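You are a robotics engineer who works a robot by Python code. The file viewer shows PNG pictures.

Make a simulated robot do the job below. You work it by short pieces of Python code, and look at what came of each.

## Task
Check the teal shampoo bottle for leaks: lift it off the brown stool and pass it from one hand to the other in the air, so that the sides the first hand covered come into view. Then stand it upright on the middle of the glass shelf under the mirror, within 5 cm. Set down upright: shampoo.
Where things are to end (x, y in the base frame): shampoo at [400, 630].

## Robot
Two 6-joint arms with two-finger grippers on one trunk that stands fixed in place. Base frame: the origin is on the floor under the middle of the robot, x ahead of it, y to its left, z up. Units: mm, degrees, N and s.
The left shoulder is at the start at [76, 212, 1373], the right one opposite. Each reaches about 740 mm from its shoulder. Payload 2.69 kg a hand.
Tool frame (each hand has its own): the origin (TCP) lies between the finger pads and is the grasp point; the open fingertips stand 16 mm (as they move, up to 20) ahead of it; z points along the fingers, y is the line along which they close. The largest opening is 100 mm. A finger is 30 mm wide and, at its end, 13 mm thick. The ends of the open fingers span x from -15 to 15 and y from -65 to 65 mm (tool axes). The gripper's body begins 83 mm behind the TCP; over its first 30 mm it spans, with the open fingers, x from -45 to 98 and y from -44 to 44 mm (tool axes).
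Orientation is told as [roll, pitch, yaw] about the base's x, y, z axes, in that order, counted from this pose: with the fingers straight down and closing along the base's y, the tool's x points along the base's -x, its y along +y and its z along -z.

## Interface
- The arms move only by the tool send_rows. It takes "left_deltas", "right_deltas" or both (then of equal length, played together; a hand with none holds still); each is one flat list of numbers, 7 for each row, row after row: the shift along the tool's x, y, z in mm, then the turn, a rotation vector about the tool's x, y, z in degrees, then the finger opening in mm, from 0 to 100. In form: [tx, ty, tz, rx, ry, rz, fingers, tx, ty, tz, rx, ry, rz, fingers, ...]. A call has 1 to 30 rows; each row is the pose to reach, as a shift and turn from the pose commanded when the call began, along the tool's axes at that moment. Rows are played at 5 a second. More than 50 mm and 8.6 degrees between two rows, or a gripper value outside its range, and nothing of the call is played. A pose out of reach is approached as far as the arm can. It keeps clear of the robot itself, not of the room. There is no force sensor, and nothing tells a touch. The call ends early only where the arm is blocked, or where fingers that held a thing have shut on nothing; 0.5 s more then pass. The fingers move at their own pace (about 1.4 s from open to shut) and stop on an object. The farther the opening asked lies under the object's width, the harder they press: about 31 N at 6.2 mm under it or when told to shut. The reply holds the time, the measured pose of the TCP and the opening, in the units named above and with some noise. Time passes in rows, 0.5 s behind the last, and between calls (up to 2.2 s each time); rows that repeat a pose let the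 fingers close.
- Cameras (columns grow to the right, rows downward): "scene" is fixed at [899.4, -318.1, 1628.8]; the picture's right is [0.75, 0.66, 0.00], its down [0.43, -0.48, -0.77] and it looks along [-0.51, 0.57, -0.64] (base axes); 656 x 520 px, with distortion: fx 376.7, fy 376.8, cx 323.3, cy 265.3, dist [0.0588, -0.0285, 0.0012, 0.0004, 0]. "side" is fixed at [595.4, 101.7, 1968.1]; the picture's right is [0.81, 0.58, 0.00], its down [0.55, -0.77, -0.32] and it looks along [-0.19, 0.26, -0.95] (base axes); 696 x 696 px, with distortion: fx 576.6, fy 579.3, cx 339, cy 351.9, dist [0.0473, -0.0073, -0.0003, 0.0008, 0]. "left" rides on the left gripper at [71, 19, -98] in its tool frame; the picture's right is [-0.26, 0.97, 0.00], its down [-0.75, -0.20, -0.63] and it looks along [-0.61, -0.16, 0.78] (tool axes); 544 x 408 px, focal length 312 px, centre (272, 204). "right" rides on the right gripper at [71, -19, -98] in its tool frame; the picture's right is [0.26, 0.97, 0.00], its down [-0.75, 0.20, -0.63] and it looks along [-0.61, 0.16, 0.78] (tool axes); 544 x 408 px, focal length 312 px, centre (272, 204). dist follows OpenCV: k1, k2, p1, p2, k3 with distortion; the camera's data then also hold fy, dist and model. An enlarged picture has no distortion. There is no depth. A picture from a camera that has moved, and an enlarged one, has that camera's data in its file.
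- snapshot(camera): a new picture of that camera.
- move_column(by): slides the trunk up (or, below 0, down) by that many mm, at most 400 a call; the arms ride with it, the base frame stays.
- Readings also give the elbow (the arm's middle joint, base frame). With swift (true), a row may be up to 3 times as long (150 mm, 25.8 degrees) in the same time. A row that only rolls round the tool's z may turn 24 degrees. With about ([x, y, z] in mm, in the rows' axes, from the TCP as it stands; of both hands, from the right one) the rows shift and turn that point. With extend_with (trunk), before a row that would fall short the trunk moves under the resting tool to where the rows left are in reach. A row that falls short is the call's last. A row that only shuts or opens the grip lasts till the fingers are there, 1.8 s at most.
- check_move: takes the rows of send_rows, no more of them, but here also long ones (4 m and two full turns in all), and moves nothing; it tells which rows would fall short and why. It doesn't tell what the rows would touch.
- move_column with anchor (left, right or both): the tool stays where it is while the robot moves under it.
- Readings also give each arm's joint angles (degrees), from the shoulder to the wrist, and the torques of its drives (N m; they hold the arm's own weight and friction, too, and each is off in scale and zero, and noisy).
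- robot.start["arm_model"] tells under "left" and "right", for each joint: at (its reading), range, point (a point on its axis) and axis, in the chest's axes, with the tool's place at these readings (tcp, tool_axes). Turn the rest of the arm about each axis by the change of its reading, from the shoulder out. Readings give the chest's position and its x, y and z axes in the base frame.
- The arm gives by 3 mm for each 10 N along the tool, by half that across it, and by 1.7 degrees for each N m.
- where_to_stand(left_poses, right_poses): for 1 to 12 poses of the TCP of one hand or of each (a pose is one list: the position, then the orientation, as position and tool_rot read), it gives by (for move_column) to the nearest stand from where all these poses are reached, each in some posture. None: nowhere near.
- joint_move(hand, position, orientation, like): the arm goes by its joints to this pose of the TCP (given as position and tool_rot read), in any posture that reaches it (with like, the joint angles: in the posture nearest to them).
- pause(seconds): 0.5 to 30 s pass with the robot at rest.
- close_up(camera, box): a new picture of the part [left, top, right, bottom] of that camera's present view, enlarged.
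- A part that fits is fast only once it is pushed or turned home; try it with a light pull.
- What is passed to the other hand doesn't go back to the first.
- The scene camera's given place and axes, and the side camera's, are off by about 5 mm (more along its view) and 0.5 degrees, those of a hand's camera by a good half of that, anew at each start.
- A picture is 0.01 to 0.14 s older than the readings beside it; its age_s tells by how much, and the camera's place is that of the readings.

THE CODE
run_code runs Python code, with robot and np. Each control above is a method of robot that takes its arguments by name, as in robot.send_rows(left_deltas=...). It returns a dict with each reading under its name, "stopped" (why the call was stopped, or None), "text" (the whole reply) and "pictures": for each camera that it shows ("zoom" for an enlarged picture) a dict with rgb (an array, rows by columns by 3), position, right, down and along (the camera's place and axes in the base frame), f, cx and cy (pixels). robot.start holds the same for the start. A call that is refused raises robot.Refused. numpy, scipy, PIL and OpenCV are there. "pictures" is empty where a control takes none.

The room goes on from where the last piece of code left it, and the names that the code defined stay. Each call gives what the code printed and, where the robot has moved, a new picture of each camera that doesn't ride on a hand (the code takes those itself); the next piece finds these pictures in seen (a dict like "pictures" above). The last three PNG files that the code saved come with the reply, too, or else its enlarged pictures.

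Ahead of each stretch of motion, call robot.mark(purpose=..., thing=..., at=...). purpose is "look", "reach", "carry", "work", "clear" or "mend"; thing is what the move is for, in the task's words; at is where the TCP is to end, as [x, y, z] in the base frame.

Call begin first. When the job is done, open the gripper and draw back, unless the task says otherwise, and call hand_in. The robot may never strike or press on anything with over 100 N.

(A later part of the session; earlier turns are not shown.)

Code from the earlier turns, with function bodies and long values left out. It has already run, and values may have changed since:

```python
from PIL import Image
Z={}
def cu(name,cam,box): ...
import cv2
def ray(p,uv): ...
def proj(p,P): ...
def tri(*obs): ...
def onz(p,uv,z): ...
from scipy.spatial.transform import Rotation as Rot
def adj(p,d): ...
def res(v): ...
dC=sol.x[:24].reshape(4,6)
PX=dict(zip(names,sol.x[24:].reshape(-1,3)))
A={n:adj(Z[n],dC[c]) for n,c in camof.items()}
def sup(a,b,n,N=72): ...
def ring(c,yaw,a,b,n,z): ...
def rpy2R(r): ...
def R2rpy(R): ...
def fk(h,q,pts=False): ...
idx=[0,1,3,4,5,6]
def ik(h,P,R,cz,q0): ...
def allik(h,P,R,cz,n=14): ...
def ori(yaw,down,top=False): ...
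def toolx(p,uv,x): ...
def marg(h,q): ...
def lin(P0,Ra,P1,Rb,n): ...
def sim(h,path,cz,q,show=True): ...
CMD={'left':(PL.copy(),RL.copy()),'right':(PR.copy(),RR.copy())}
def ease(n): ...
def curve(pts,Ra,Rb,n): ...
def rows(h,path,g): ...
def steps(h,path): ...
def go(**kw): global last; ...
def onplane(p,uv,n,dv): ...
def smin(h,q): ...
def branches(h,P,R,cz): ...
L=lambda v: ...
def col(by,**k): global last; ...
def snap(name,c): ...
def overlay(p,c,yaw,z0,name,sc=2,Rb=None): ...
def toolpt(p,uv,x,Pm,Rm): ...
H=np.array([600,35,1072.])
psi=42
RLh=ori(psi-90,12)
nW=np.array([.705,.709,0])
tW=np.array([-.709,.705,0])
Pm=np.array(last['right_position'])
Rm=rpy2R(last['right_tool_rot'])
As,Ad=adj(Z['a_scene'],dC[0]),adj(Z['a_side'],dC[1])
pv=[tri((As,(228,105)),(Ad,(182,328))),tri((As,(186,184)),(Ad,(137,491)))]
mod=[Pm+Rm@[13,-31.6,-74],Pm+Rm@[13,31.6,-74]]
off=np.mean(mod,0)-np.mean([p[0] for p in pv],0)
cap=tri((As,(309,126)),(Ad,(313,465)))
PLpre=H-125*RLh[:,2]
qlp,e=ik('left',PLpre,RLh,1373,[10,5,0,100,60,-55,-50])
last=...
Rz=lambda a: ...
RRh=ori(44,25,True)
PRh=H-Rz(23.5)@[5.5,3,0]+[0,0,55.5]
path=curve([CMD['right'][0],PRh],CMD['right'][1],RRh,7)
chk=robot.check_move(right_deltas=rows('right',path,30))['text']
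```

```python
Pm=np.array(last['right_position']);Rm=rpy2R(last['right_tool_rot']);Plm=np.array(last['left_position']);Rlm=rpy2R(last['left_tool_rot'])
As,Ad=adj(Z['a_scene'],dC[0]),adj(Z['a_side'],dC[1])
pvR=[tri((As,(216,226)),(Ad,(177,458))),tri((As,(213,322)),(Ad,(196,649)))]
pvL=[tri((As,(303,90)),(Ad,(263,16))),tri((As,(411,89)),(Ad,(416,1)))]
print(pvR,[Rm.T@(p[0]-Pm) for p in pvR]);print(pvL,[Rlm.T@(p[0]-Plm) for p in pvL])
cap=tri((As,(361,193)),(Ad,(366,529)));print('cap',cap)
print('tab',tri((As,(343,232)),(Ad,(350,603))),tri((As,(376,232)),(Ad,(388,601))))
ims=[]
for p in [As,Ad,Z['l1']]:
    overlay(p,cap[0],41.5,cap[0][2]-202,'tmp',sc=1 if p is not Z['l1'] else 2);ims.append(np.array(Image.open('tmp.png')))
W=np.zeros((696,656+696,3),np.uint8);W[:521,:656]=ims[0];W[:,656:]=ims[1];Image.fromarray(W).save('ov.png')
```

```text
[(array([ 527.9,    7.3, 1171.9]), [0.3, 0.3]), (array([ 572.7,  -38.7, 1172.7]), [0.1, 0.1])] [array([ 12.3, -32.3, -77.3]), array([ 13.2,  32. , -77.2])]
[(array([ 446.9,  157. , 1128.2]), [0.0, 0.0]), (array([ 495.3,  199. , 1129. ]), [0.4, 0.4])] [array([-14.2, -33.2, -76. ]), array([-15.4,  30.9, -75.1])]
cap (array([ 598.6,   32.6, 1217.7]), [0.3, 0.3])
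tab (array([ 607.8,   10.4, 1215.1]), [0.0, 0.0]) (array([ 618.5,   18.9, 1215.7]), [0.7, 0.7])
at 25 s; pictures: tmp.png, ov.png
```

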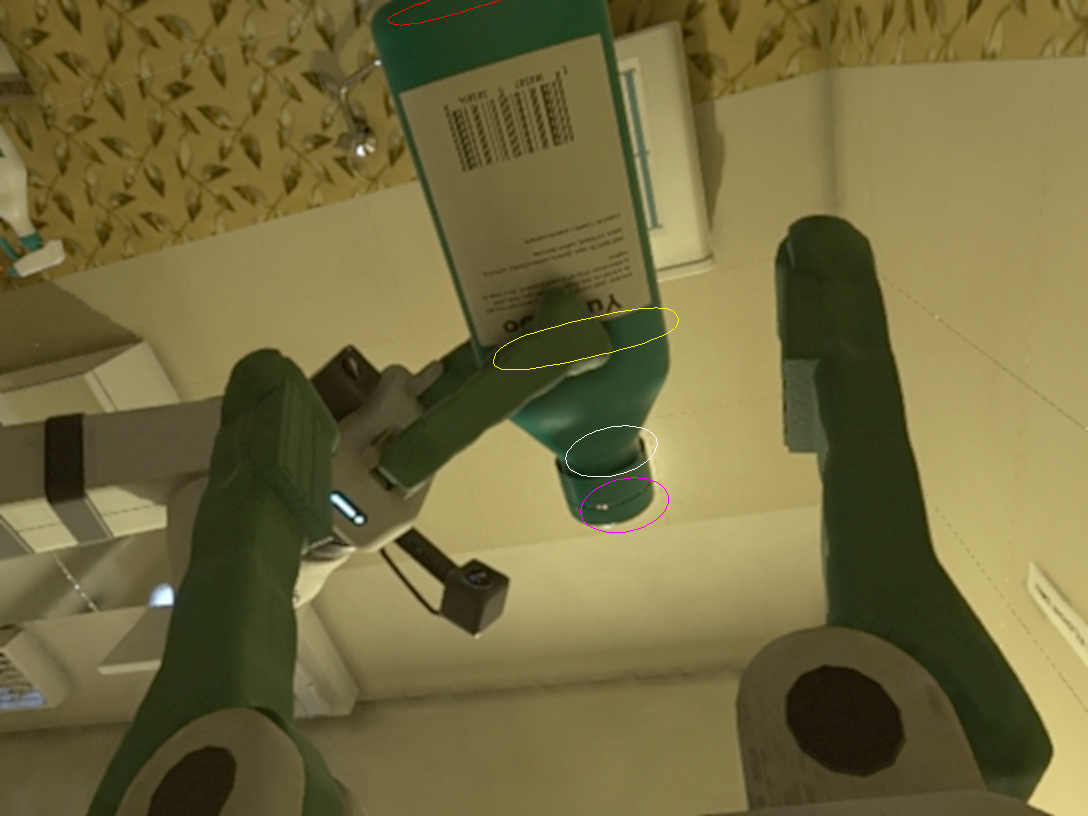

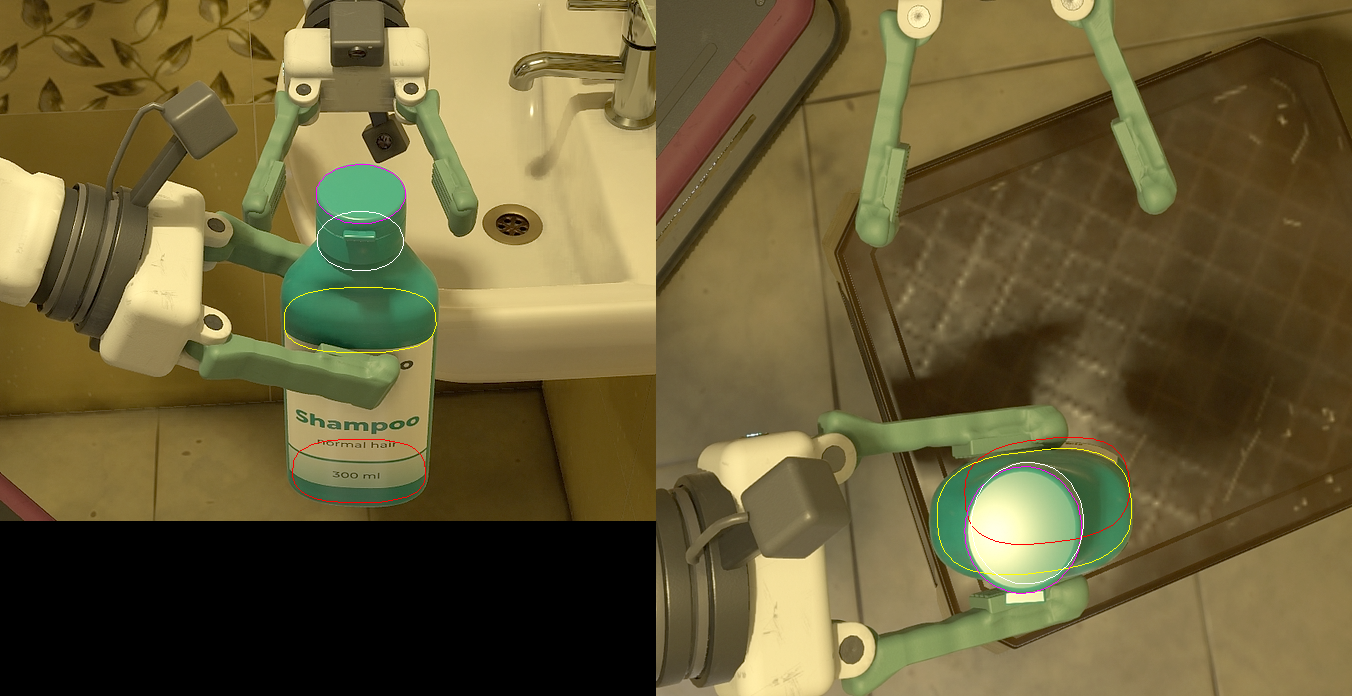

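```python
B=np.array([599.7,33.2,1072.]);RLg=ori(-51,12);PLg=B+3*np.array([np.cos(np.radians(-51)),np.sin(np.radians(-51)),0])
CMD['left']=(Plm,RLh)
path=curve([Plm,PLg-65*RLg[:,2],PLg],RLh,RLg,7);print(steps('left',path))
sim('left',path,1373,last['left_joint angles'])
chk=robot.check_move(left_deltas=rows('left',path,100))['text'];print(chk)
if 'every row' in chk:
    robot.mark(purpose='reach',thing='teal shampoo bottle',at=L(PLg))
    go(left=(path+[path[-1]],[100]*7+[62]));print(PLg)
    snap('r4','right');cu('a_scene','scene',[230,230,410,373]);cu('a_side','side',[200,470,400,670])
```

```text
(np.float64(24.215945401981596), np.float64(0.5650145772594699))
   [ 526.6  118.2 1096.1] [  9.6   8.8 107.8  62.2 -56.5 -46.1] 0.0 elbow [ 147.7  253.5 1097.3]
   [ 538.5  104.9 1092.4] [ 12.1   6.6 104.2  61.1 -56.4 -47.8] 0.0 elbow [ 159.9  241.6 1099.2]
   [ 553.2   88.3 1087.8] [ 15.2   4.3  99.3  60.  -55.8 -49.9] 0.0 elbow [ 174.9  228.4 1103.1]
   [ 568.7   70.4 1082.8] [ 18.6   2.2  93.7  59.5 -54.6 -52.3] 0.0 elbow [ 190.8  216.  1108.9]
   [ 583.2   53.3 1078.1] [ 22.1   0.6  87.9  59.5 -52.9 -54.8] 0.0 elbow [ 206.   205.6 1115.9]
   [ 594.7   39.3 1074.3] [ 25.   -0.5  82.8  60.  -51.3 -57. ] 0.0 elbow [ 218.7  198.1 1122.8]
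   [ 601.6   30.9 1072. ] [ 26.9  -1.1  79.4  60.5 -50.1 -58.4] 0.0 elbow [ 226.6  193.8 1127.6]
every row is in reach
time: 27.4
left_position: [599.6, 31.9, 1071.9]
left_tool_rot: [-0.1, -78.1, -50.7]
left_grip_width: 78.3
left_joint angles: [26.2, -1.5, 0.0, 80.9, 59.5, -50.5, -57.7]
left_joint torques: [15.81, -0.19, 0.09, 5.04, 0.26, 0.59, 0.01]
left_elbow: [222.2, 193.7, 1120.9]
right_position: [597.0, 29.0, 1127.8]
right_tool_rot: [0.0, 65.1, -136.1]
right_grip_width: 43.6
right_joint angles: [32.3, -2.1, 0.0, 75.2, -140.0, 52.3, -42.2]
right_joint torques: [12.54, -0.56, 1.43, 4.93, 1.22, -0.7, -0.17]
right_elbow: [246.4, -184.8, 1140.4]
left joints allow a turn about the tool's z of: [110.0, -230.0]
trunk travel left (down, up): [-930.0, 10.0]
chest position: [1.5, 0.1, 1372.9]
chest axes: [[1.0, 0.0, -0.0008], [0.0, 1.0, -0.0001], [0.0008, 0.0001, 1.0]]
[ 601.6   30.9 1072. ]
a_scene {'position': array([ 899.4, -318.1, 1628.8]), 'right': array([0.7, 0.7, 0. ]), 'down': array([ 0.4, -0.5, -0.8]), 'along': array([-0.5,  0.6, -0.6]), 'f': 1377.6, 'cx': 340.0, 'cy': 129.1, 'age_s': 0.047} (521, 656, 3)
a_side {'position': array([ 595.4,  101.7, 1968.1]), 'right': array([0.8, 0.6, 0. ]), 'down': array([ 0.6, -0.8, -0.3]), 'along': array([-0.2,  0.3, -0.9]), 'f': 2013.9, 'cx': 483.5, 'cy': -402.4, 'age_s': 0.035} (696, 696, 3)
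at 27 s; pictures: scene, side, r4.png, a_scene.png, a_side.png
```

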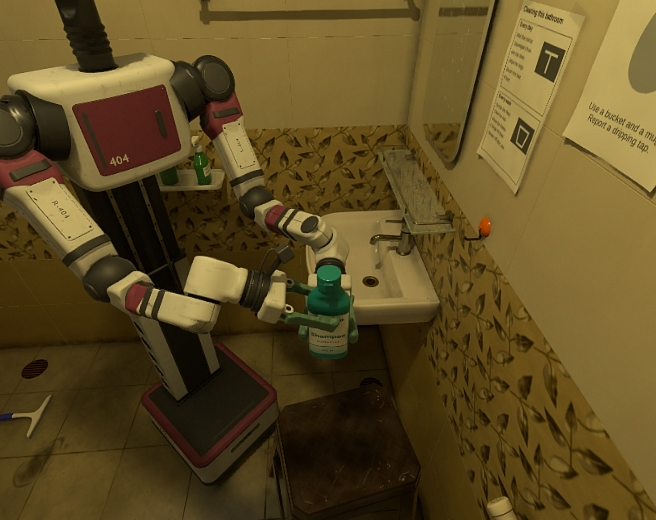

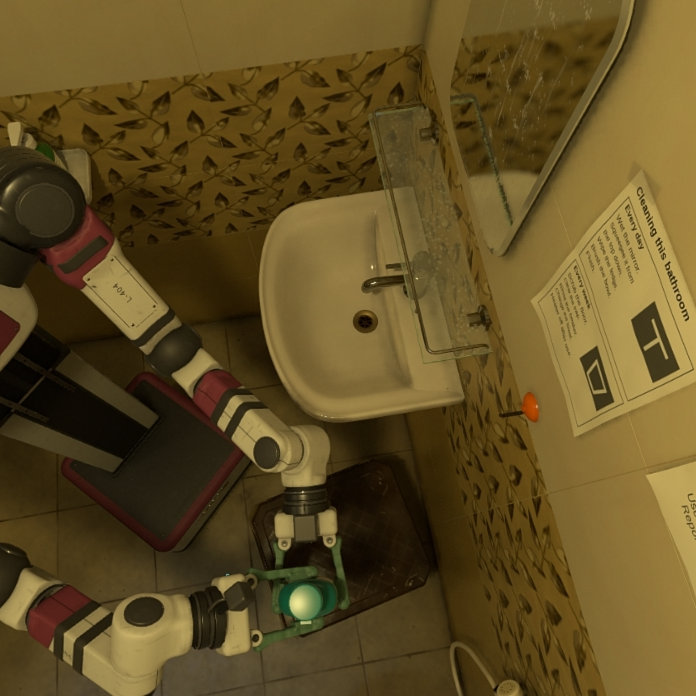

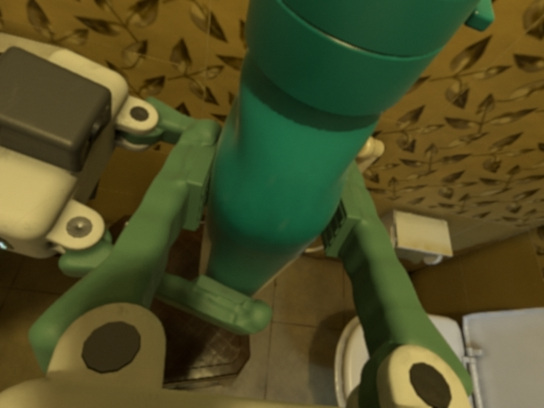

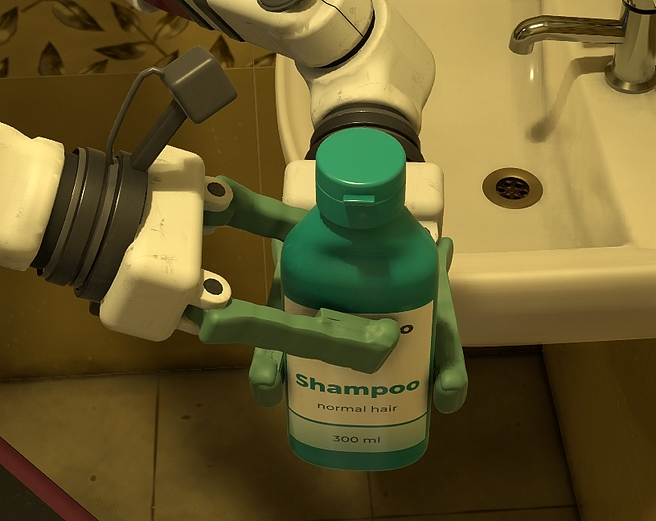

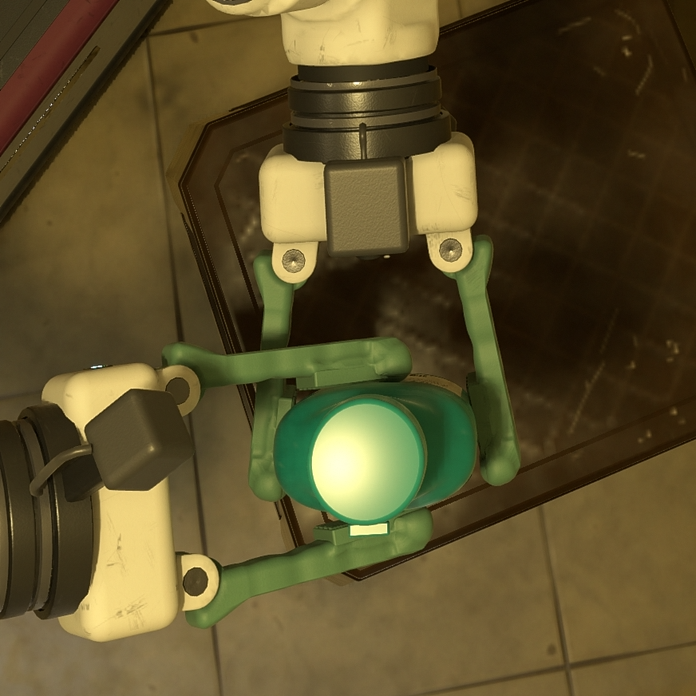

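```python
snap('l2','left')
P0=CMD['right'][0];Pend=P0-150*RRh[:,2]+np.array([15,-45,-20])
path=curve([P0,P0-110*RRh[:,2],Pend],RRh,ori(36,25,True),8);print(steps('right',path))
sim('right',path,1373,last['right_joint angles']);print([RRh.T@(p-P0) for p,_ in path])
chk=robot.check_move(right_deltas=rows('right',path,80))['text'];print(chk)
if 'every row' in chk:
    robot.mark(purpose='clear',thing='teal shampoo bottle',at=L(Pend))
    go(right=([CMD['right']]+path,80))
    snap('l3','left');cu('a_scene','scene',[250,245,410,372]);cu('a_side','side',[200,470,400,670])
    Image.fromarray((255*(np.hstack([Z['l2']['rgb'],Z['l3']['rgb']])/255)**.7).astype(np.uint8)).save('l3.png')
```

```text
(np.float64(28.546990502731354), np.float64(1.3046875000000058))
   [ 586.2   20.1 1133.9] [  30.5   -1.6   79.8 -141.    54.8  -40.1] 0.0 elbow [ 241.5 -188.4 1137.5]
   [ 571.2    3.8 1143.3] [  27.6   -0.1   87.4 -141.9   58.7  -36.6] 0.0 elbow [ 230.4 -198.3 1129.7]
   [ 554.7  -16.7 1153.2] [  24.8    2.4   95.1 -141.8   62.5  -32.7] 0.0 elbow [ 219.3 -213.1 1122.9]
   [ 539.6  -39.4 1161.6] [  22.4    6.   101.6 -140.6   65.1  -28.8] 0.0 elbow [ 209.8 -232.7 1118.6]
   [ 527.7  -62.2 1167.4] [  20.4   10.3  106.3 -138.6   66.2  -25.2] 0.0 elbow [ 201.7 -255.3 1117.5]
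   [ 519.7  -82.9 1170.3] [  18.8   14.6  109.2 -136.3   65.9  -22.3] 0.0 elbow [ 194.7 -277.5 1118.9]
   [ 515.3  -99.3 1171.1] [  17.7   18.2  110.5 -134.2   64.9  -20.5] 0.0 elbow [ 189.  -295.3 1121.6]
   [ 513.4 -109.4 1170.9] [  17.    20.3  111.  -132.9   63.9  -19.6] 0.0 elbow [ 185.4 -306.  1123.7]
[array([ -0.1,   0.2, -15.5]), array([ -1. ,   1.5, -39.5]), array([ -3. ,   4.9, -67.3]), array([ -6.7,  10.7, -95. ]), array([ -11.8,   18.8, -119.5]), array([ -17.6,   28.1, -139. ]), array([ -23.1,   36.9, -152.6]), array([ -26.8,   42.8, -160.1])]
every row is in reach
time: 30.2
left_position: [599.5, 31.5, 1071.6]
left_tool_rot: [0.0, -77.9, -50.9]
left_grip_width: 78.3
left_joint angles: [26.2, -1.4, 0.0, 80.8, 59.6, -50.5, -57.8]
left_joint torques: [17.73, -1.07, 0.08, 6.19, 0.46, 0.92, 0.05]
left_elbow: [224.0, 190.6, 1123.7]
right_position: [513.3, -110.2, 1169.9]
right_tool_rot: [0.5, 65.0, -143.2]
right_grip_width: 80.5
right_joint angles: [16.9, 20.8, 0.0, 111.3, -132.4, 64.0, -19.7]
right_joint torques: [8.2, 3.89, 1.4, 2.32, 0.67, -0.58, -0.17]
right_elbow: [185.5, -309.0, 1121.7]
right joints allow a turn about the tool's z of: [190.0, -150.0]
trunk travel left (down, up): [-930.0, 10.0]
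chest position: [0.9, -0.7, 1370.7]
chest axes: [[1.0, -0.0001, -0.0006], [0.0001, 1.0, 0.0004], [0.0006, -0.0004, 1.0]]
a_scene {'position': array([ 899.4, -318.1, 1628.8]), 'right': array([0.7, 0.7, 0. ]), 'down': array([ 0.4, -0.5, -0.8]), 'along': array([-0.5,  0.6, -0.6]), 'f': 1548.6, 'cx': 300.7, 'cy': 84.0, 'age_s': 0.027} (521, 656, 3)
a_side {'position': array([ 595.4,  101.7, 1968.1]), 'right': array([0.8, 0.6, 0. ]), 'down': array([ 0.6, -0.8, -0.3]), 'along': array([-0.2,  0.3, -0.9]), 'f': 2013.9, 'cx': 483.5, 'cy': -402.4, 'age_s': 0.015} (696, 696, 3)
at 30 s; pictures: scene, side, a_scene.png, a_side.png, l3.png
```

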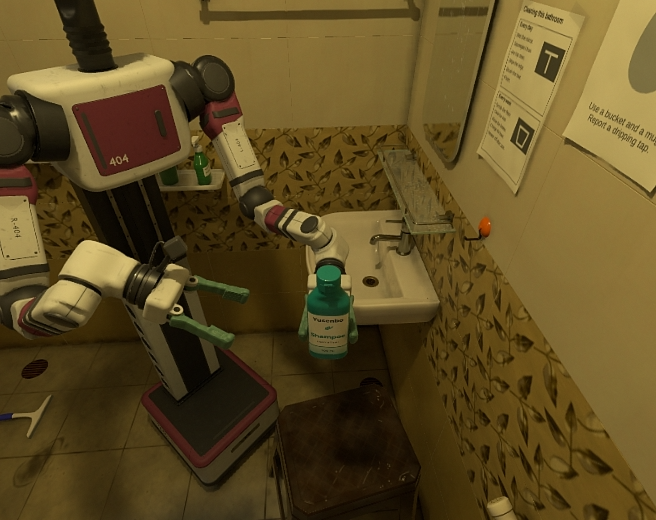

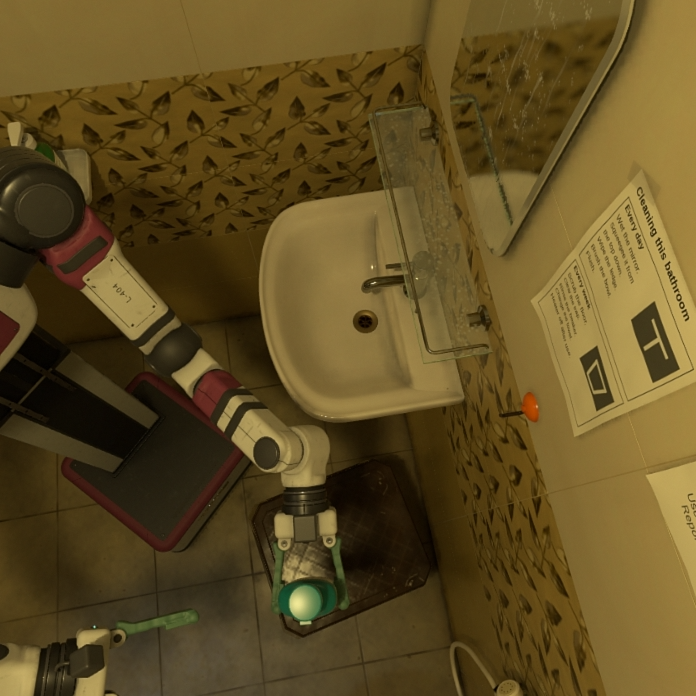

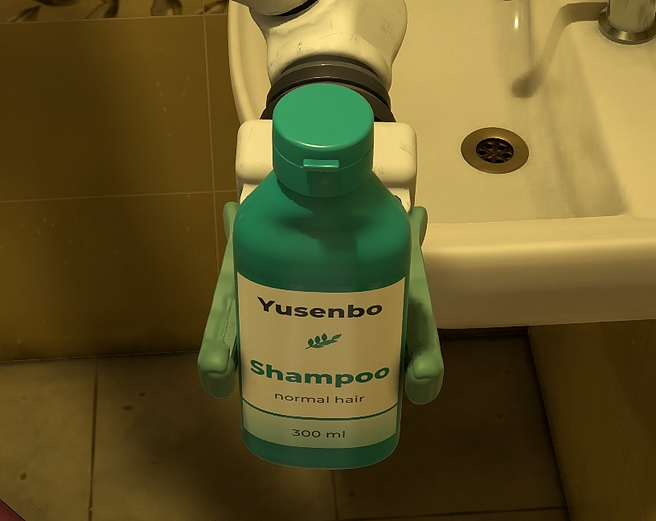

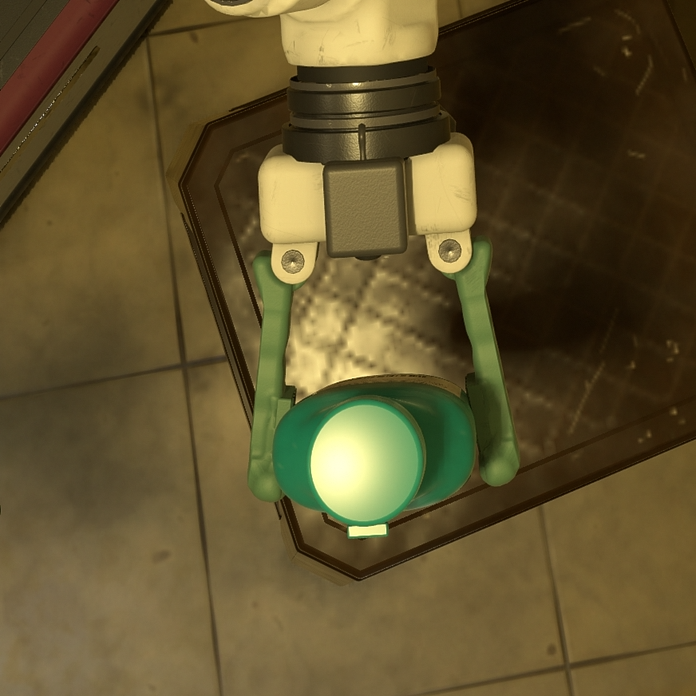

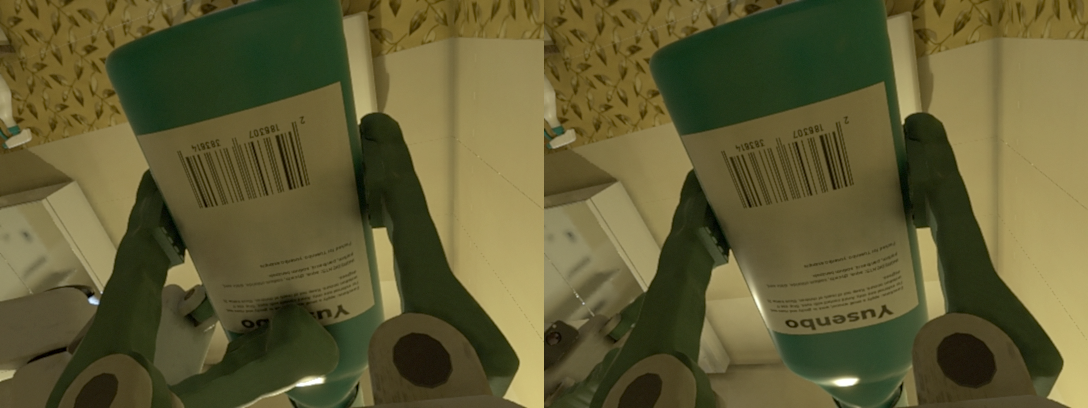

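```python
Plh_m=np.array(last['left_position']);Rlh_m=rpy2R(last['left_tool_rot'])
Z['h_scene']=Z['a_scene'];Z['h_side']=Z['a_side']
d=PX['ff']-PX['nf'];print('shelf normal yaw',np.degrees(np.arctan2(d[1],d[0]))-90)
T=np.array([403.,632,1166]);RT=ori(45,12)
pathC=curve([CMD['left'][0],[570,250,1140],[310,500,1200],T],RLg,RT,22);print(steps('left',pathC))
q=last['left_joint angles']
for P,R in pathC+curve([T,T-[0,0,43]],RT,RT,3)+curve([T-[0,0,43],T-130*nW+[0,0,-10]],RT,RT,4):
    q,e=ik('left',P,R,1371,q);E=fk('left',q,True)[2][3]+[0,0,1371]
    print(P,'s',round(P@nW),'t',round(P@tW),q[idx],round(e,1),smin('left',q),'elbow',E,round(E@tW))
print(robot.check_move(left_deltas=rows('left',pathC+curve([T,T-[0,0,43]],RT,RT,3),62))['text'])
```

```text
shelf normal yaw 45.15208337502057
(np.float64(45.396800465679256), np.float64(5.7700976709241205))
[ 599.4   43.9 1076. ] s 454 t -394 [ 25.1  -0.6  83.3  58.3 -50.2 -55.2] 0.0 59 elbow [ 219.1  197.8 1121.1] -16
[ 595.7   61.9 1081.5] s 464 t -379 [ 22.7   0.3  87.8  55.9 -50.  -51.5] 0.0 61 elbow [ 208.9  203.6 1115.4] -5
[ 589.8   84.4 1088.3] s 476 t -359 [ 19.9   1.4  93.   53.  -49.7 -47.1] 0.0 63 elbow [ 196.2  211.3 1109.2] 10
[ 581.3  111.  1096. ] s 489 t -334 [ 16.6   3.   98.8  49.8 -49.2 -41.9] 0.0 65 elbow [ 181.1  221.  1103.1] 27
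[ 569.9  141.2 1104.6] s 502 t -305 [ 12.9   5.  104.7  46.3 -48.5 -36.1] 0.0 67 elbow [ 163.9  233.3 1097.7] 48
[ 555.6  174.4 1113.7] s 515 t -271 [  9.    7.7 110.6  42.6 -47.4 -29.6] 0.0 68 elbow [ 144.4  248.5 1093.7] 73
[ 538.5  210.1 1123.1] s 529 t -234 [  4.8  11.3 116.1  38.4 -45.6 -22.3] 0.0 69 elbow [ 122.7  267.3 1092.2] 101
[ 519.2  247.6 1132.4] s 542 t -194 [  0.3  15.7 120.8  33.7 -43.1 -13.8] 0.0 70 elbow [  98.8  289.8 1094.2] 134
[ 498.3  286.2 1141.4] s 554 t -152 [ -4.6  21.  124.3  27.8 -39.6  -3.7] 0.0 72 elbow [  72.8  315.5 1101.3] 171
[ 476.8  325.3 1149.8] s 567 t -109 [ -9.7  27.  126.3  20.1 -35.3   8.7] 0.0 75 elbow [  45.8  343.  1114.6] 209
[ 455.6  364.1 1157.2] s 579 t -66 [-15.1  33.7 126.2   9.5 -30.5  24.6] 0.0 79 elbow [  19.5  371.  1134.7] 248
[ 435.7  402.  1163.6] s 592 t -26 [-20.6  41.2 123.5  -5.8 -25.6  46.4] 0.0 51 elbow [  -3.5  399.2 1162.7] 284
[ 418.1  438.3 1168.7] s 606 t 13 [-26.2  50.8 117.8 -28.1 -22.5  78.2] 0.0 21 elbow [ -19.6  430.8 1203. ] 318
[ 403.7  472.4 1172.4] s 620 t 47 [-31.4  60.9 113.  -45.2 -25.2 106.7] 0.0 19 elbow [ -24.9  458.  1249.4] 341
[ 392.9  503.9 1174.8] s 634 t 77 [-34.8  66.8 110.4 -49.  -30.  118.3] 0.0 24 elbow [ -24.8  470.4 1278. ] 349
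[ 386.1  532.4 1175.8] s 650 t 102 [-36.   69.4 108.3 -47.6 -33.7 121.7] 0.0 29 elbow [ -22.8  475.1 1290. ] 351
[ 383.2  557.7 1175.5] s 666 t 121 [-35.1  69.5 106.2 -44.1 -36.1 120.4] 0.0 33 elbow [ -19.8  475.7 1289. ] 349
[ 383.8  579.5 1174.3] s 681 t 136 [-32.5  68.  104.  -39.8 -37.8 116.3] 0.0 37 elbow [ -14.8  473.9 1279.1] 345
[ 387.1  597.8 1172.4] s 697 t 147 [-28.8  65.7 101.7 -35.7 -39.2 111.1] 0.0 42 elbow [  -7.   470.7 1265.1] 337
[ 392.2  612.6 1170.2] s 711 t 154 [-24.9  63.4  99.2 -32.6 -40.6 106.1] 0.0 47 elbow [   3.   466.7 1250.5] 327
[ 397.9  624.  1167.9] s 723 t 158 [-21.2  61.2  96.8 -30.5 -41.7 102.1] 0.0 51 elbow [  13.9  462.8 1237.8] 316
[ 403.  632. 1166.] s 732 t 160 [-18.2  59.6  94.7 -29.3 -42.5  99.3] 0.0 54 elbow [  23.6  459.4 1228.5] 307
[ 403.   632.  1153.7] s 732 t 160 [-17.3  57.2  92.4 -31.8 -40.7  99.5] 0.0 51 elbow [  24.9  453.1 1217.7] 302
[ 403.   632.  1135.3] s 732 t 160 [-16.   53.9  88.7 -36.1 -38.  100.8] 0.0 47 elbow [  27.3  444.  1203.7] 294
[ 403.  632. 1123.] s 732 t 160 [-15.2  52.   86.  -39.3 -36.2 102.4] 0.0 44 elbow [  29.3  438.3 1195.6] 288
[ 385.7  614.6 1129.2] s 708 t 160 [-20.1  52.7  93.6 -38.5 -40.8 102.2] 0.0 49 elbow [   8.7  439.1 1202.3] 303
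[ 357.2  585.9 1139.5] s 667 t 160 [-27.5  53.4 104.7 -38.7 -47.5 102.6] 0.0 55 elbow [ -21.9  438.4 1214.6] 325
[ 328.7  557.3 1149.8] s 627 t 160 [-34.3  53.1 114.6 -40.3 -53.2 102.6] 0.0 55 elbow [ -49.5  433.9 1225.5] 341
[ 311.4  539.8 1156. ] s 602 t 160 [-38.1  52.1 120.1 -41.9 -56.1 102. ] 0.0 53 elbow [ -65.7  428.2 1230.1] 348
every row is in reach
at 30 s; pictures: scene, side
```

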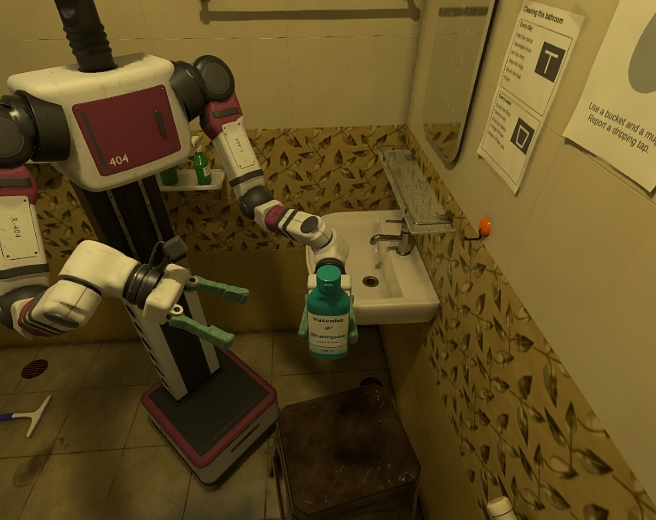

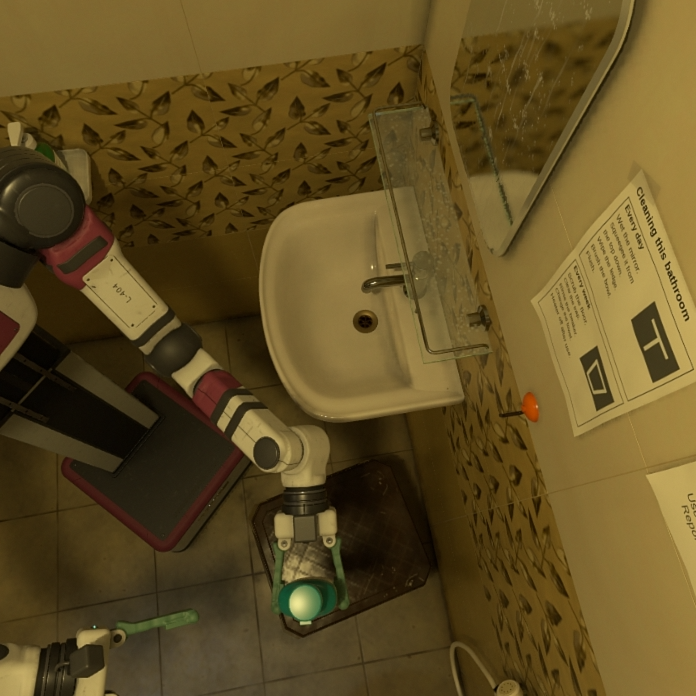

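```python
for c1,c2 in [([555,230,1140],[370,520,1200]),([560,250,1160],[410,520,1200]),([570,260,1170],[440,520,1195])]:
    pc=curve([CMD['left'][0],c1,c2,T],RLg,RT,24);q=np.array(last['left_joint angles']);o=[]
    for P,R in pc:
        q2,e=ik('left',P,R,1371,q);E=fk('left',q2,True)[2][3]
        o.append([abs(q2-q).max(),smin('left',q2),E@tW,P@nW,P[2],P@tW]);q=q2
    o=np.array(o);print(c1,c2,steps('left',pc),'max dq',o[:,0].max(),'smin',o[:,1].min(),'elbow t',o[:,2].max());print(o[:,3:].T)
```

```text
[555, 230, 1140] [370, 520, 1200] (np.float64(41.44865031687841), np.float64(5.290972222222232)) max dq 23.19377151188924 smin 23.0 elbow t 337.31936395066833
[[ 451.8  459.5  468.8  479.6  491.5  504.3  517.9  532.   546.5  561.3  576.3  591.2  606.2  620.9  635.5  649.7  663.4  676.5  688.9  700.3  710.5
   719.4  726.7  732.2]
 [1075.6 1080.5 1086.5 1093.3 1101.  1109.1 1117.6 1126.2 1134.7 1142.9 1150.4 1157.2 1163.1 1168.  1171.6 1174.1 1175.5 1175.8 1175.1 1173.8 1171.9
  1169.8 1167.7 1166. ]
 [-395.3 -382.1 -365.1 -344.4 -319.9 -292.  -260.9 -227.1 -191.2 -153.9 -115.9  -78.3  -41.7   -6.9   25.2   54.2   79.7  101.3  119.   133.1  143.7
   151.4  156.6  159.8]]
[560, 250, 1160] [410, 520, 1200] (np.float64(40.20364678684889), np.float64(5.290972222222232)) max dq 18.38697673771246 smin 28.0 elbow t 325.75561720341227
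[[ 452.7  461.7  472.5  484.9  498.7  513.4  528.8  544.7  560.8  576.9  592.8  608.4  623.6  638.1  652.   665.1  677.3  688.6  698.8  708.   716.
   722.8  728.2  732.2]
 [1076.7 1082.8 1090.2 1098.4 1107.3 1116.6 1125.9 1135.  1143.6 1151.6 1158.7 1164.8 1169.7 1173.5 1176.2 1177.6 1178.  1177.5 1176.2 1174.4 1172.2
  1169.9 1167.8 1166. ]
 [-394.8 -381.  -363.6 -342.6 -318.1 -290.5 -260.1 -227.4 -192.9 -157.2 -121.   -84.9  -49.9  -16.3   15.    43.7   69.3   91.6  110.6  126.2  138.6
   148.2  155.1  159.8]]
[570, 260, 1170] [440, 520, 1195] (np.float64(39.4512647099681), np.float64(5.290972222222232)) max dq 15.765970516077246 smin 33.0 elbow t 316.4127956073736
[[ 453.5  463.4  475.4  489.2  504.3  520.5  537.3  554.5  571.8  588.9  605.6  621.7  636.9  651.3  664.6  676.8  687.8  697.7  706.3  713.8  720.1
   725.3  729.3  732.2]
 [1077.2 1084.  1092.  1100.8 1110.3 1119.9 1129.4 1138.5 1146.9 1154.5 1161.1 1166.6 1171.  1174.1 1176.2 1177.2 1177.3 1176.5 1175.2 1173.4 1171.4
  1169.4 1167.5 1166. ]
 [-394.8 -381.1 -363.9 -343.2 -319.3 -292.4 -262.9 -231.1 -197.7 -163.1 -128.   -92.9  -58.6  -25.6    5.5   34.4   60.5   83.7  103.8  120.8  134.7
   145.7  154.   159.8]]
at 30 s; pictures: none, as the robot has not moved
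```

```python
pathC=curve([CMD['left'][0],[560,250,1160],[410,520,1200],T],RLg,RT,24)
chk=robot.check_move(left_deltas=rows('left',pathC,62))['text'];print(chk)
if 'every row' in chk:
    robot.mark(purpose='carry',thing='teal shampoo bottle',at=[403,632,1123])
    go(left=(pathC,62))
    snap('l4','left');cu('a_scene','scene',[315,95,495,238]);cu('a_side','side',[290,90,570,370])
```

```text
every row is in reach
time: 35.6
left_position: [400.8, 631.5, 1166.3]
left_tool_rot: [0.1, -77.8, 44.7]
left_grip_width: 78.3
left_joint angles: [-18.8, 60.0, 0.0, 95.0, -29.2, -42.3, 99.7]
left_joint torques: [5.09, 12.25, 0.08, 2.54, -0.92, -0.16, 0.01]
left_elbow: [21.9, 459.6, 1231.4]
right_position: [511.8, -109.9, 1170.3]
right_tool_rot: [0.8, 65.0, -143.0]
right_grip_width: 80.5
right_joint angles: [16.9, 20.8, 0.0, 111.4, -132.5, 64.1, -19.7]
right_joint torques: [8.13, 4.98, 1.22, 2.4, 0.71, -0.5, -0.15]
right_elbow: [185.5, -309.0, 1121.7]
left joints allow a turn about the tool's z of: [270.0, -70.0]
trunk travel left (down, up): [-930.0, 10.0]
chest position: [0.1, 0.1, 1371.9]
chest axes: [[1.0, 0.0, -0.0004], [0.0, 1.0, -0.0007], [0.0004, 0.0007, 1.0]]
a_scene {'position': array([ 899.4, -318.1, 1628.8]), 'right': array([0.7, 0.7, 0. ]), 'down': array([ 0.4, -0.5, -0.8]), 'along': array([-0.5,  0.6, -0.6]), 'f': 1384.8, 'cx': 31.0, 'cy': 620.3, 'age_s': 0.018} (521, 656, 3)
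a_side {'position': array([ 595.4,  101.7, 1968.1]), 'right': array([0.8, 0.6, 0. ]), 'down': array([ 0.6, -0.8, -0.3]), 'along': array([-0.2,  0.3, -0.9]), 'f': 1443.2, 'cx': 122.6, 'cy': 648.4, 'age_s': 0.039} (696, 696, 3)
at 36 s; pictures: scene, side, l4.png, a_scene.png, a_side.png
```

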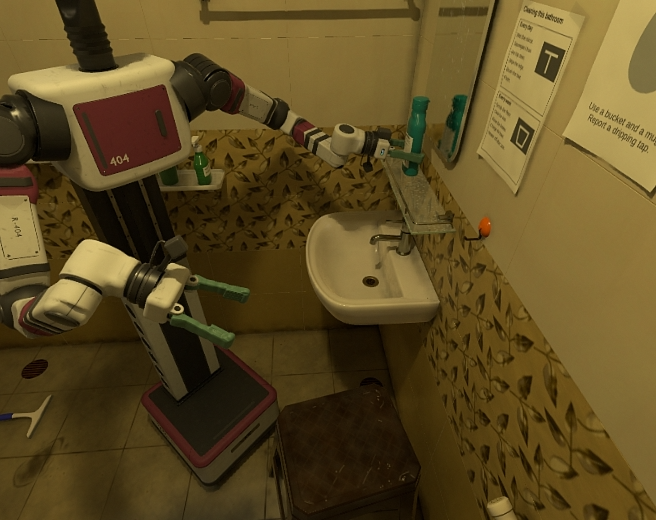

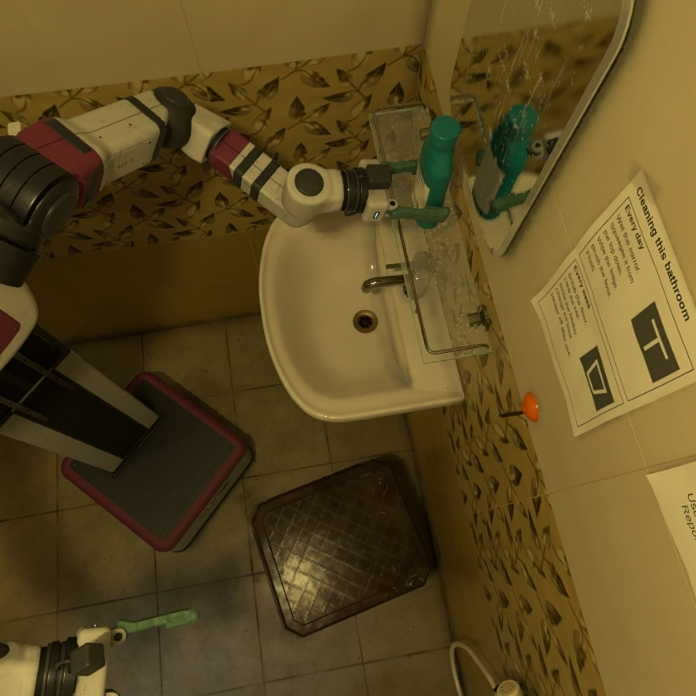

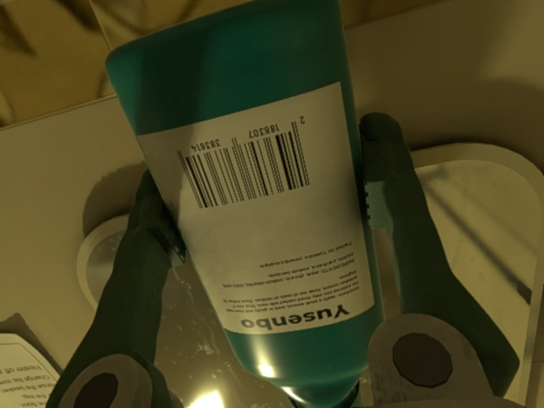

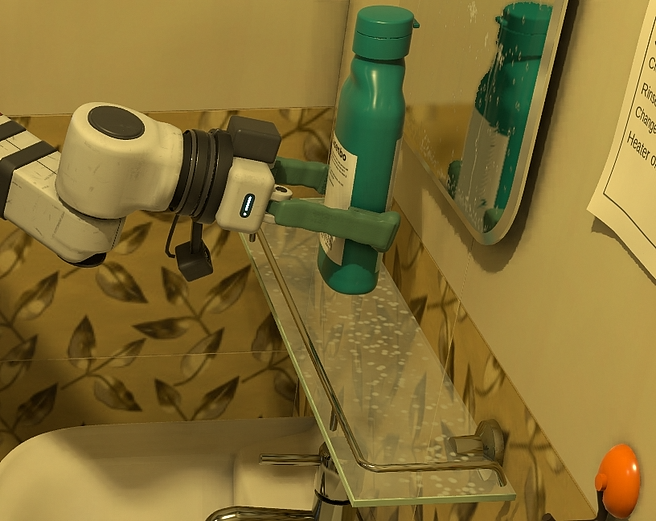

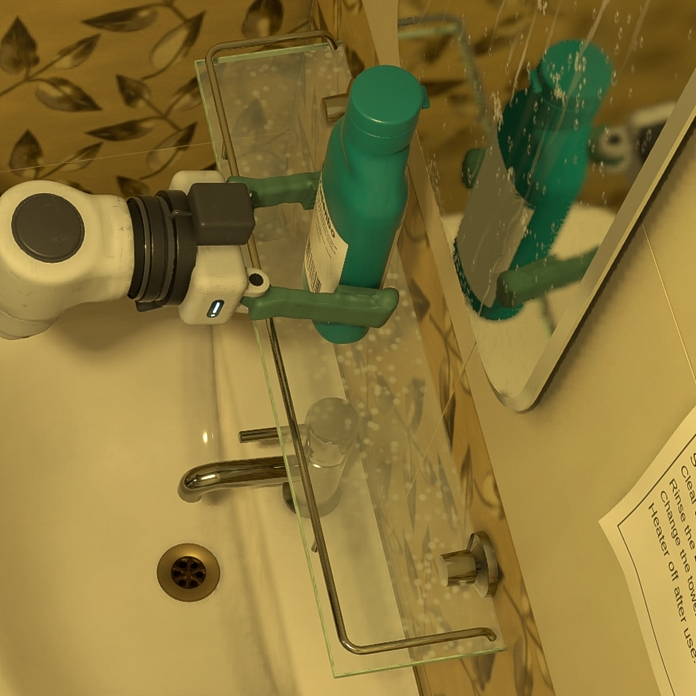

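```python
Plm=np.array(last['left_position']);Rlm=rpy2R(last['left_tool_rot'])
As,Ad=adj(Z['a_scene'],dC[0]),adj(Z['a_side'],dC[1])
pv=tri((As,(281,190)),(Ad,(256,279)));print('pivot',pv,Rlm.T@(pv[0]-Plm))
cap=tri((As,(385.5,15)),(Ad,(386,94)));print('cap',cap,cap[0]-Plm)
print('cap at pass',tri((adj(Z['h_scene'],dC[0]),(323.5,116)),(adj(Z['h_side'],dC[1]),(365,463)))[0]-Plh_m)
def cq(name,cam,box):
    p=robot.close_up(camera=cam,box=box)['pictures']['zoom'];Z[name]=p;A[name]=adj(p,dC[0 if cam=='scene' else 1]);return p
def pair(a,b,name,gam=.8):
    W=np.zeros((696,656+696,3),np.uint8);W[:521,:656]=Z[a]['rgb'][:521];W[:,656:]=Z[b]['rgb'];Image.fromarray((255*(W/255)**gam).astype(np.uint8)).save(name+'.png')
cq('n_sc','scene',[402,203,462,251]);cq('n_sd','side',[412,300,500,388]);pair('n_sc','n_sd','near')
cq('b2_sc','scene',[375,140,445,196]);cq('b2_sd','side',[375,165,465,255]);pair('b2_sc','b2_sd','bot')
```

```text
pivot (array([ 372.8,  560.6, 1195.3]), [0.3, 0.3]) [-13.6 -30.6 -74.4]
cap (array([ 399. ,  632.3, 1310.5]), [0.6, 0.6]) [ -1.8   0.8 144.2]
cap at pass [ -0.8   0.4 146.1]
at 36 s; pictures: near.png, bot.png
```

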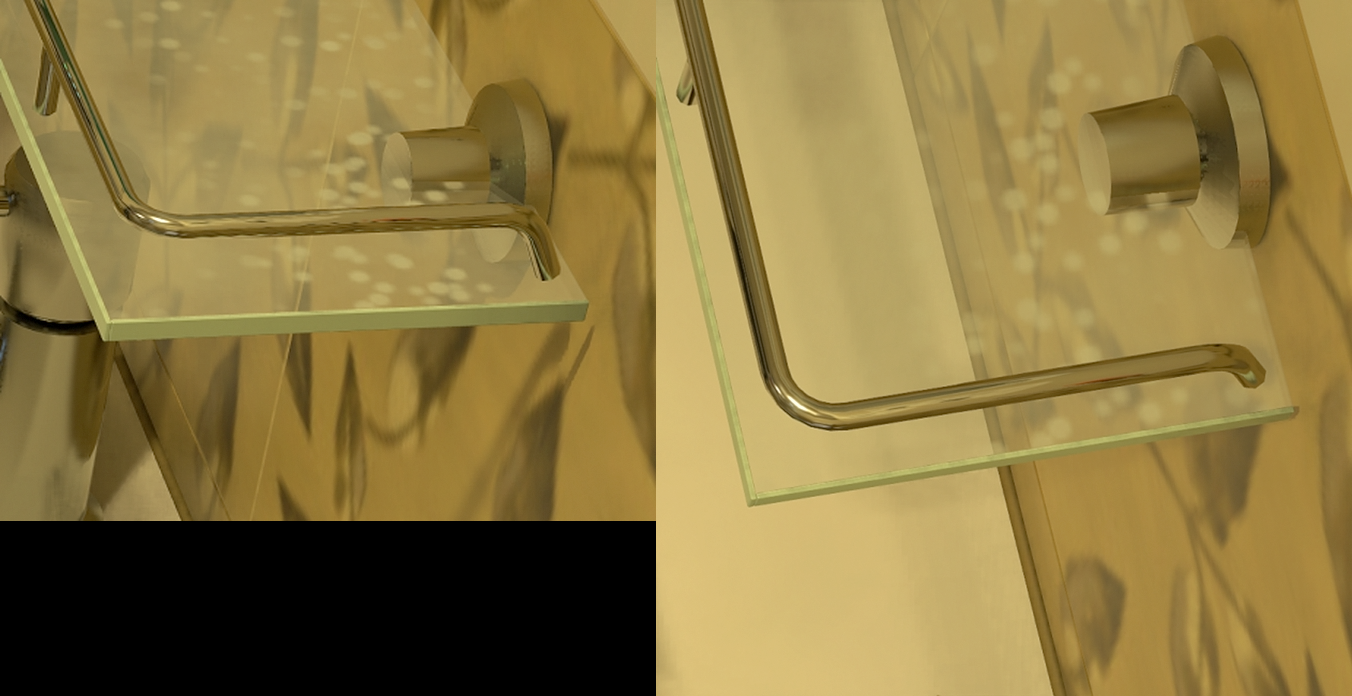

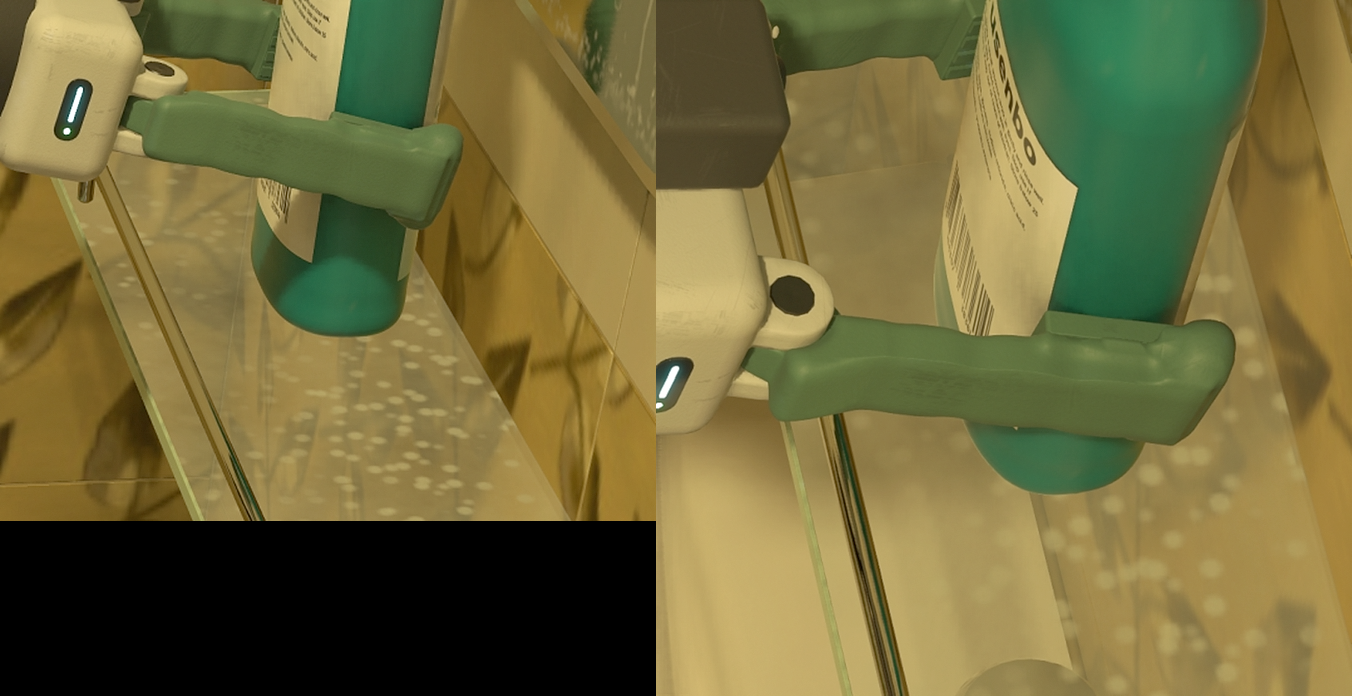

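```python
for n,a,b in [('nf top',(110,322),(752-656,499)),('nf bot',(107,341),(750-656,506)),('nb top',(588,304),(1298-656,407)),('nb bot',(584,320),(1293-656,416))]:
    X=tri((A['n_sc'],a),(A['n_sd'],b));print(n,X,X[0]@nW)
print('LED',tri((A['b2_sc'],(67,131)),(A['b2_sd'],(659-656,405))))
print('label corner',tri((A['b2_sc'],(311,262)),(A['b2_sd'],(1017-656,430))))
ims=[]
for p in [A['b2_sc'],A['b2_sd']]:
    im=p['rgb'].copy()
    for a,b,z,colr in [(38.3,22,1310.5-198,(255,255,0)),(35,19,1310.5-203,(255,0,0)),(35,19,1066,(0,0,255))]:
        cv2.polylines(im,[np.round(proj(p,ring(cap[0],135,a,b,2.7,z))).astype(np.int32)],True,colr,1)
    ims.append(im)
W=np.zeros((696,656+696,3),np.uint8);W[:521,:656]=ims[0];W[:,656:]=ims[1];Image.fromarray(W).save('ov.png')
ims=[]
for p in [A['b_scene'],A['b_left']]:
    im=p['rgb'].copy()
    for a,b,z,colr in [(38.3,22,694.1-198,(255,255,0)),(35,19,694.1-203,(255,0,0))]:
        cv2.polylines(im,[np.round(proj(p,ring(PX['cap'],17,a,b,2.7,z))).astype(np.int32)],True,colr,1)
    ims.append(im)
W=np.zeros((521,656+544,3),np.uint8);W[:521,:656]=ims[0];W[:408,656:]=ims[1];Image.fromarray(W).save('ov2.png')
```

```text
nf top (array([ 545.2,  418. , 1065.3]), [0.6, 0.6]) 680.6722682796924
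nf bot (array([ 545.2,  418.4, 1059.7]), [0.5, 0.5]) 680.9885903076982
nb top (array([ 626. ,  501.1, 1063.6]), [0.2, 0.2]) 796.6205436695979
nb bot (array([ 626.3,  500.7, 1059.3]), [0.2, 0.2]) 796.4821885336909
LED (array([ 361.9,  530.7, 1183.2]), [0.2, 0.2])
label corner (array([ 412.4,  597.8, 1132.7]), [0.2, 0.2])
at 36 s; pictures: ov.png, ov2.png
```

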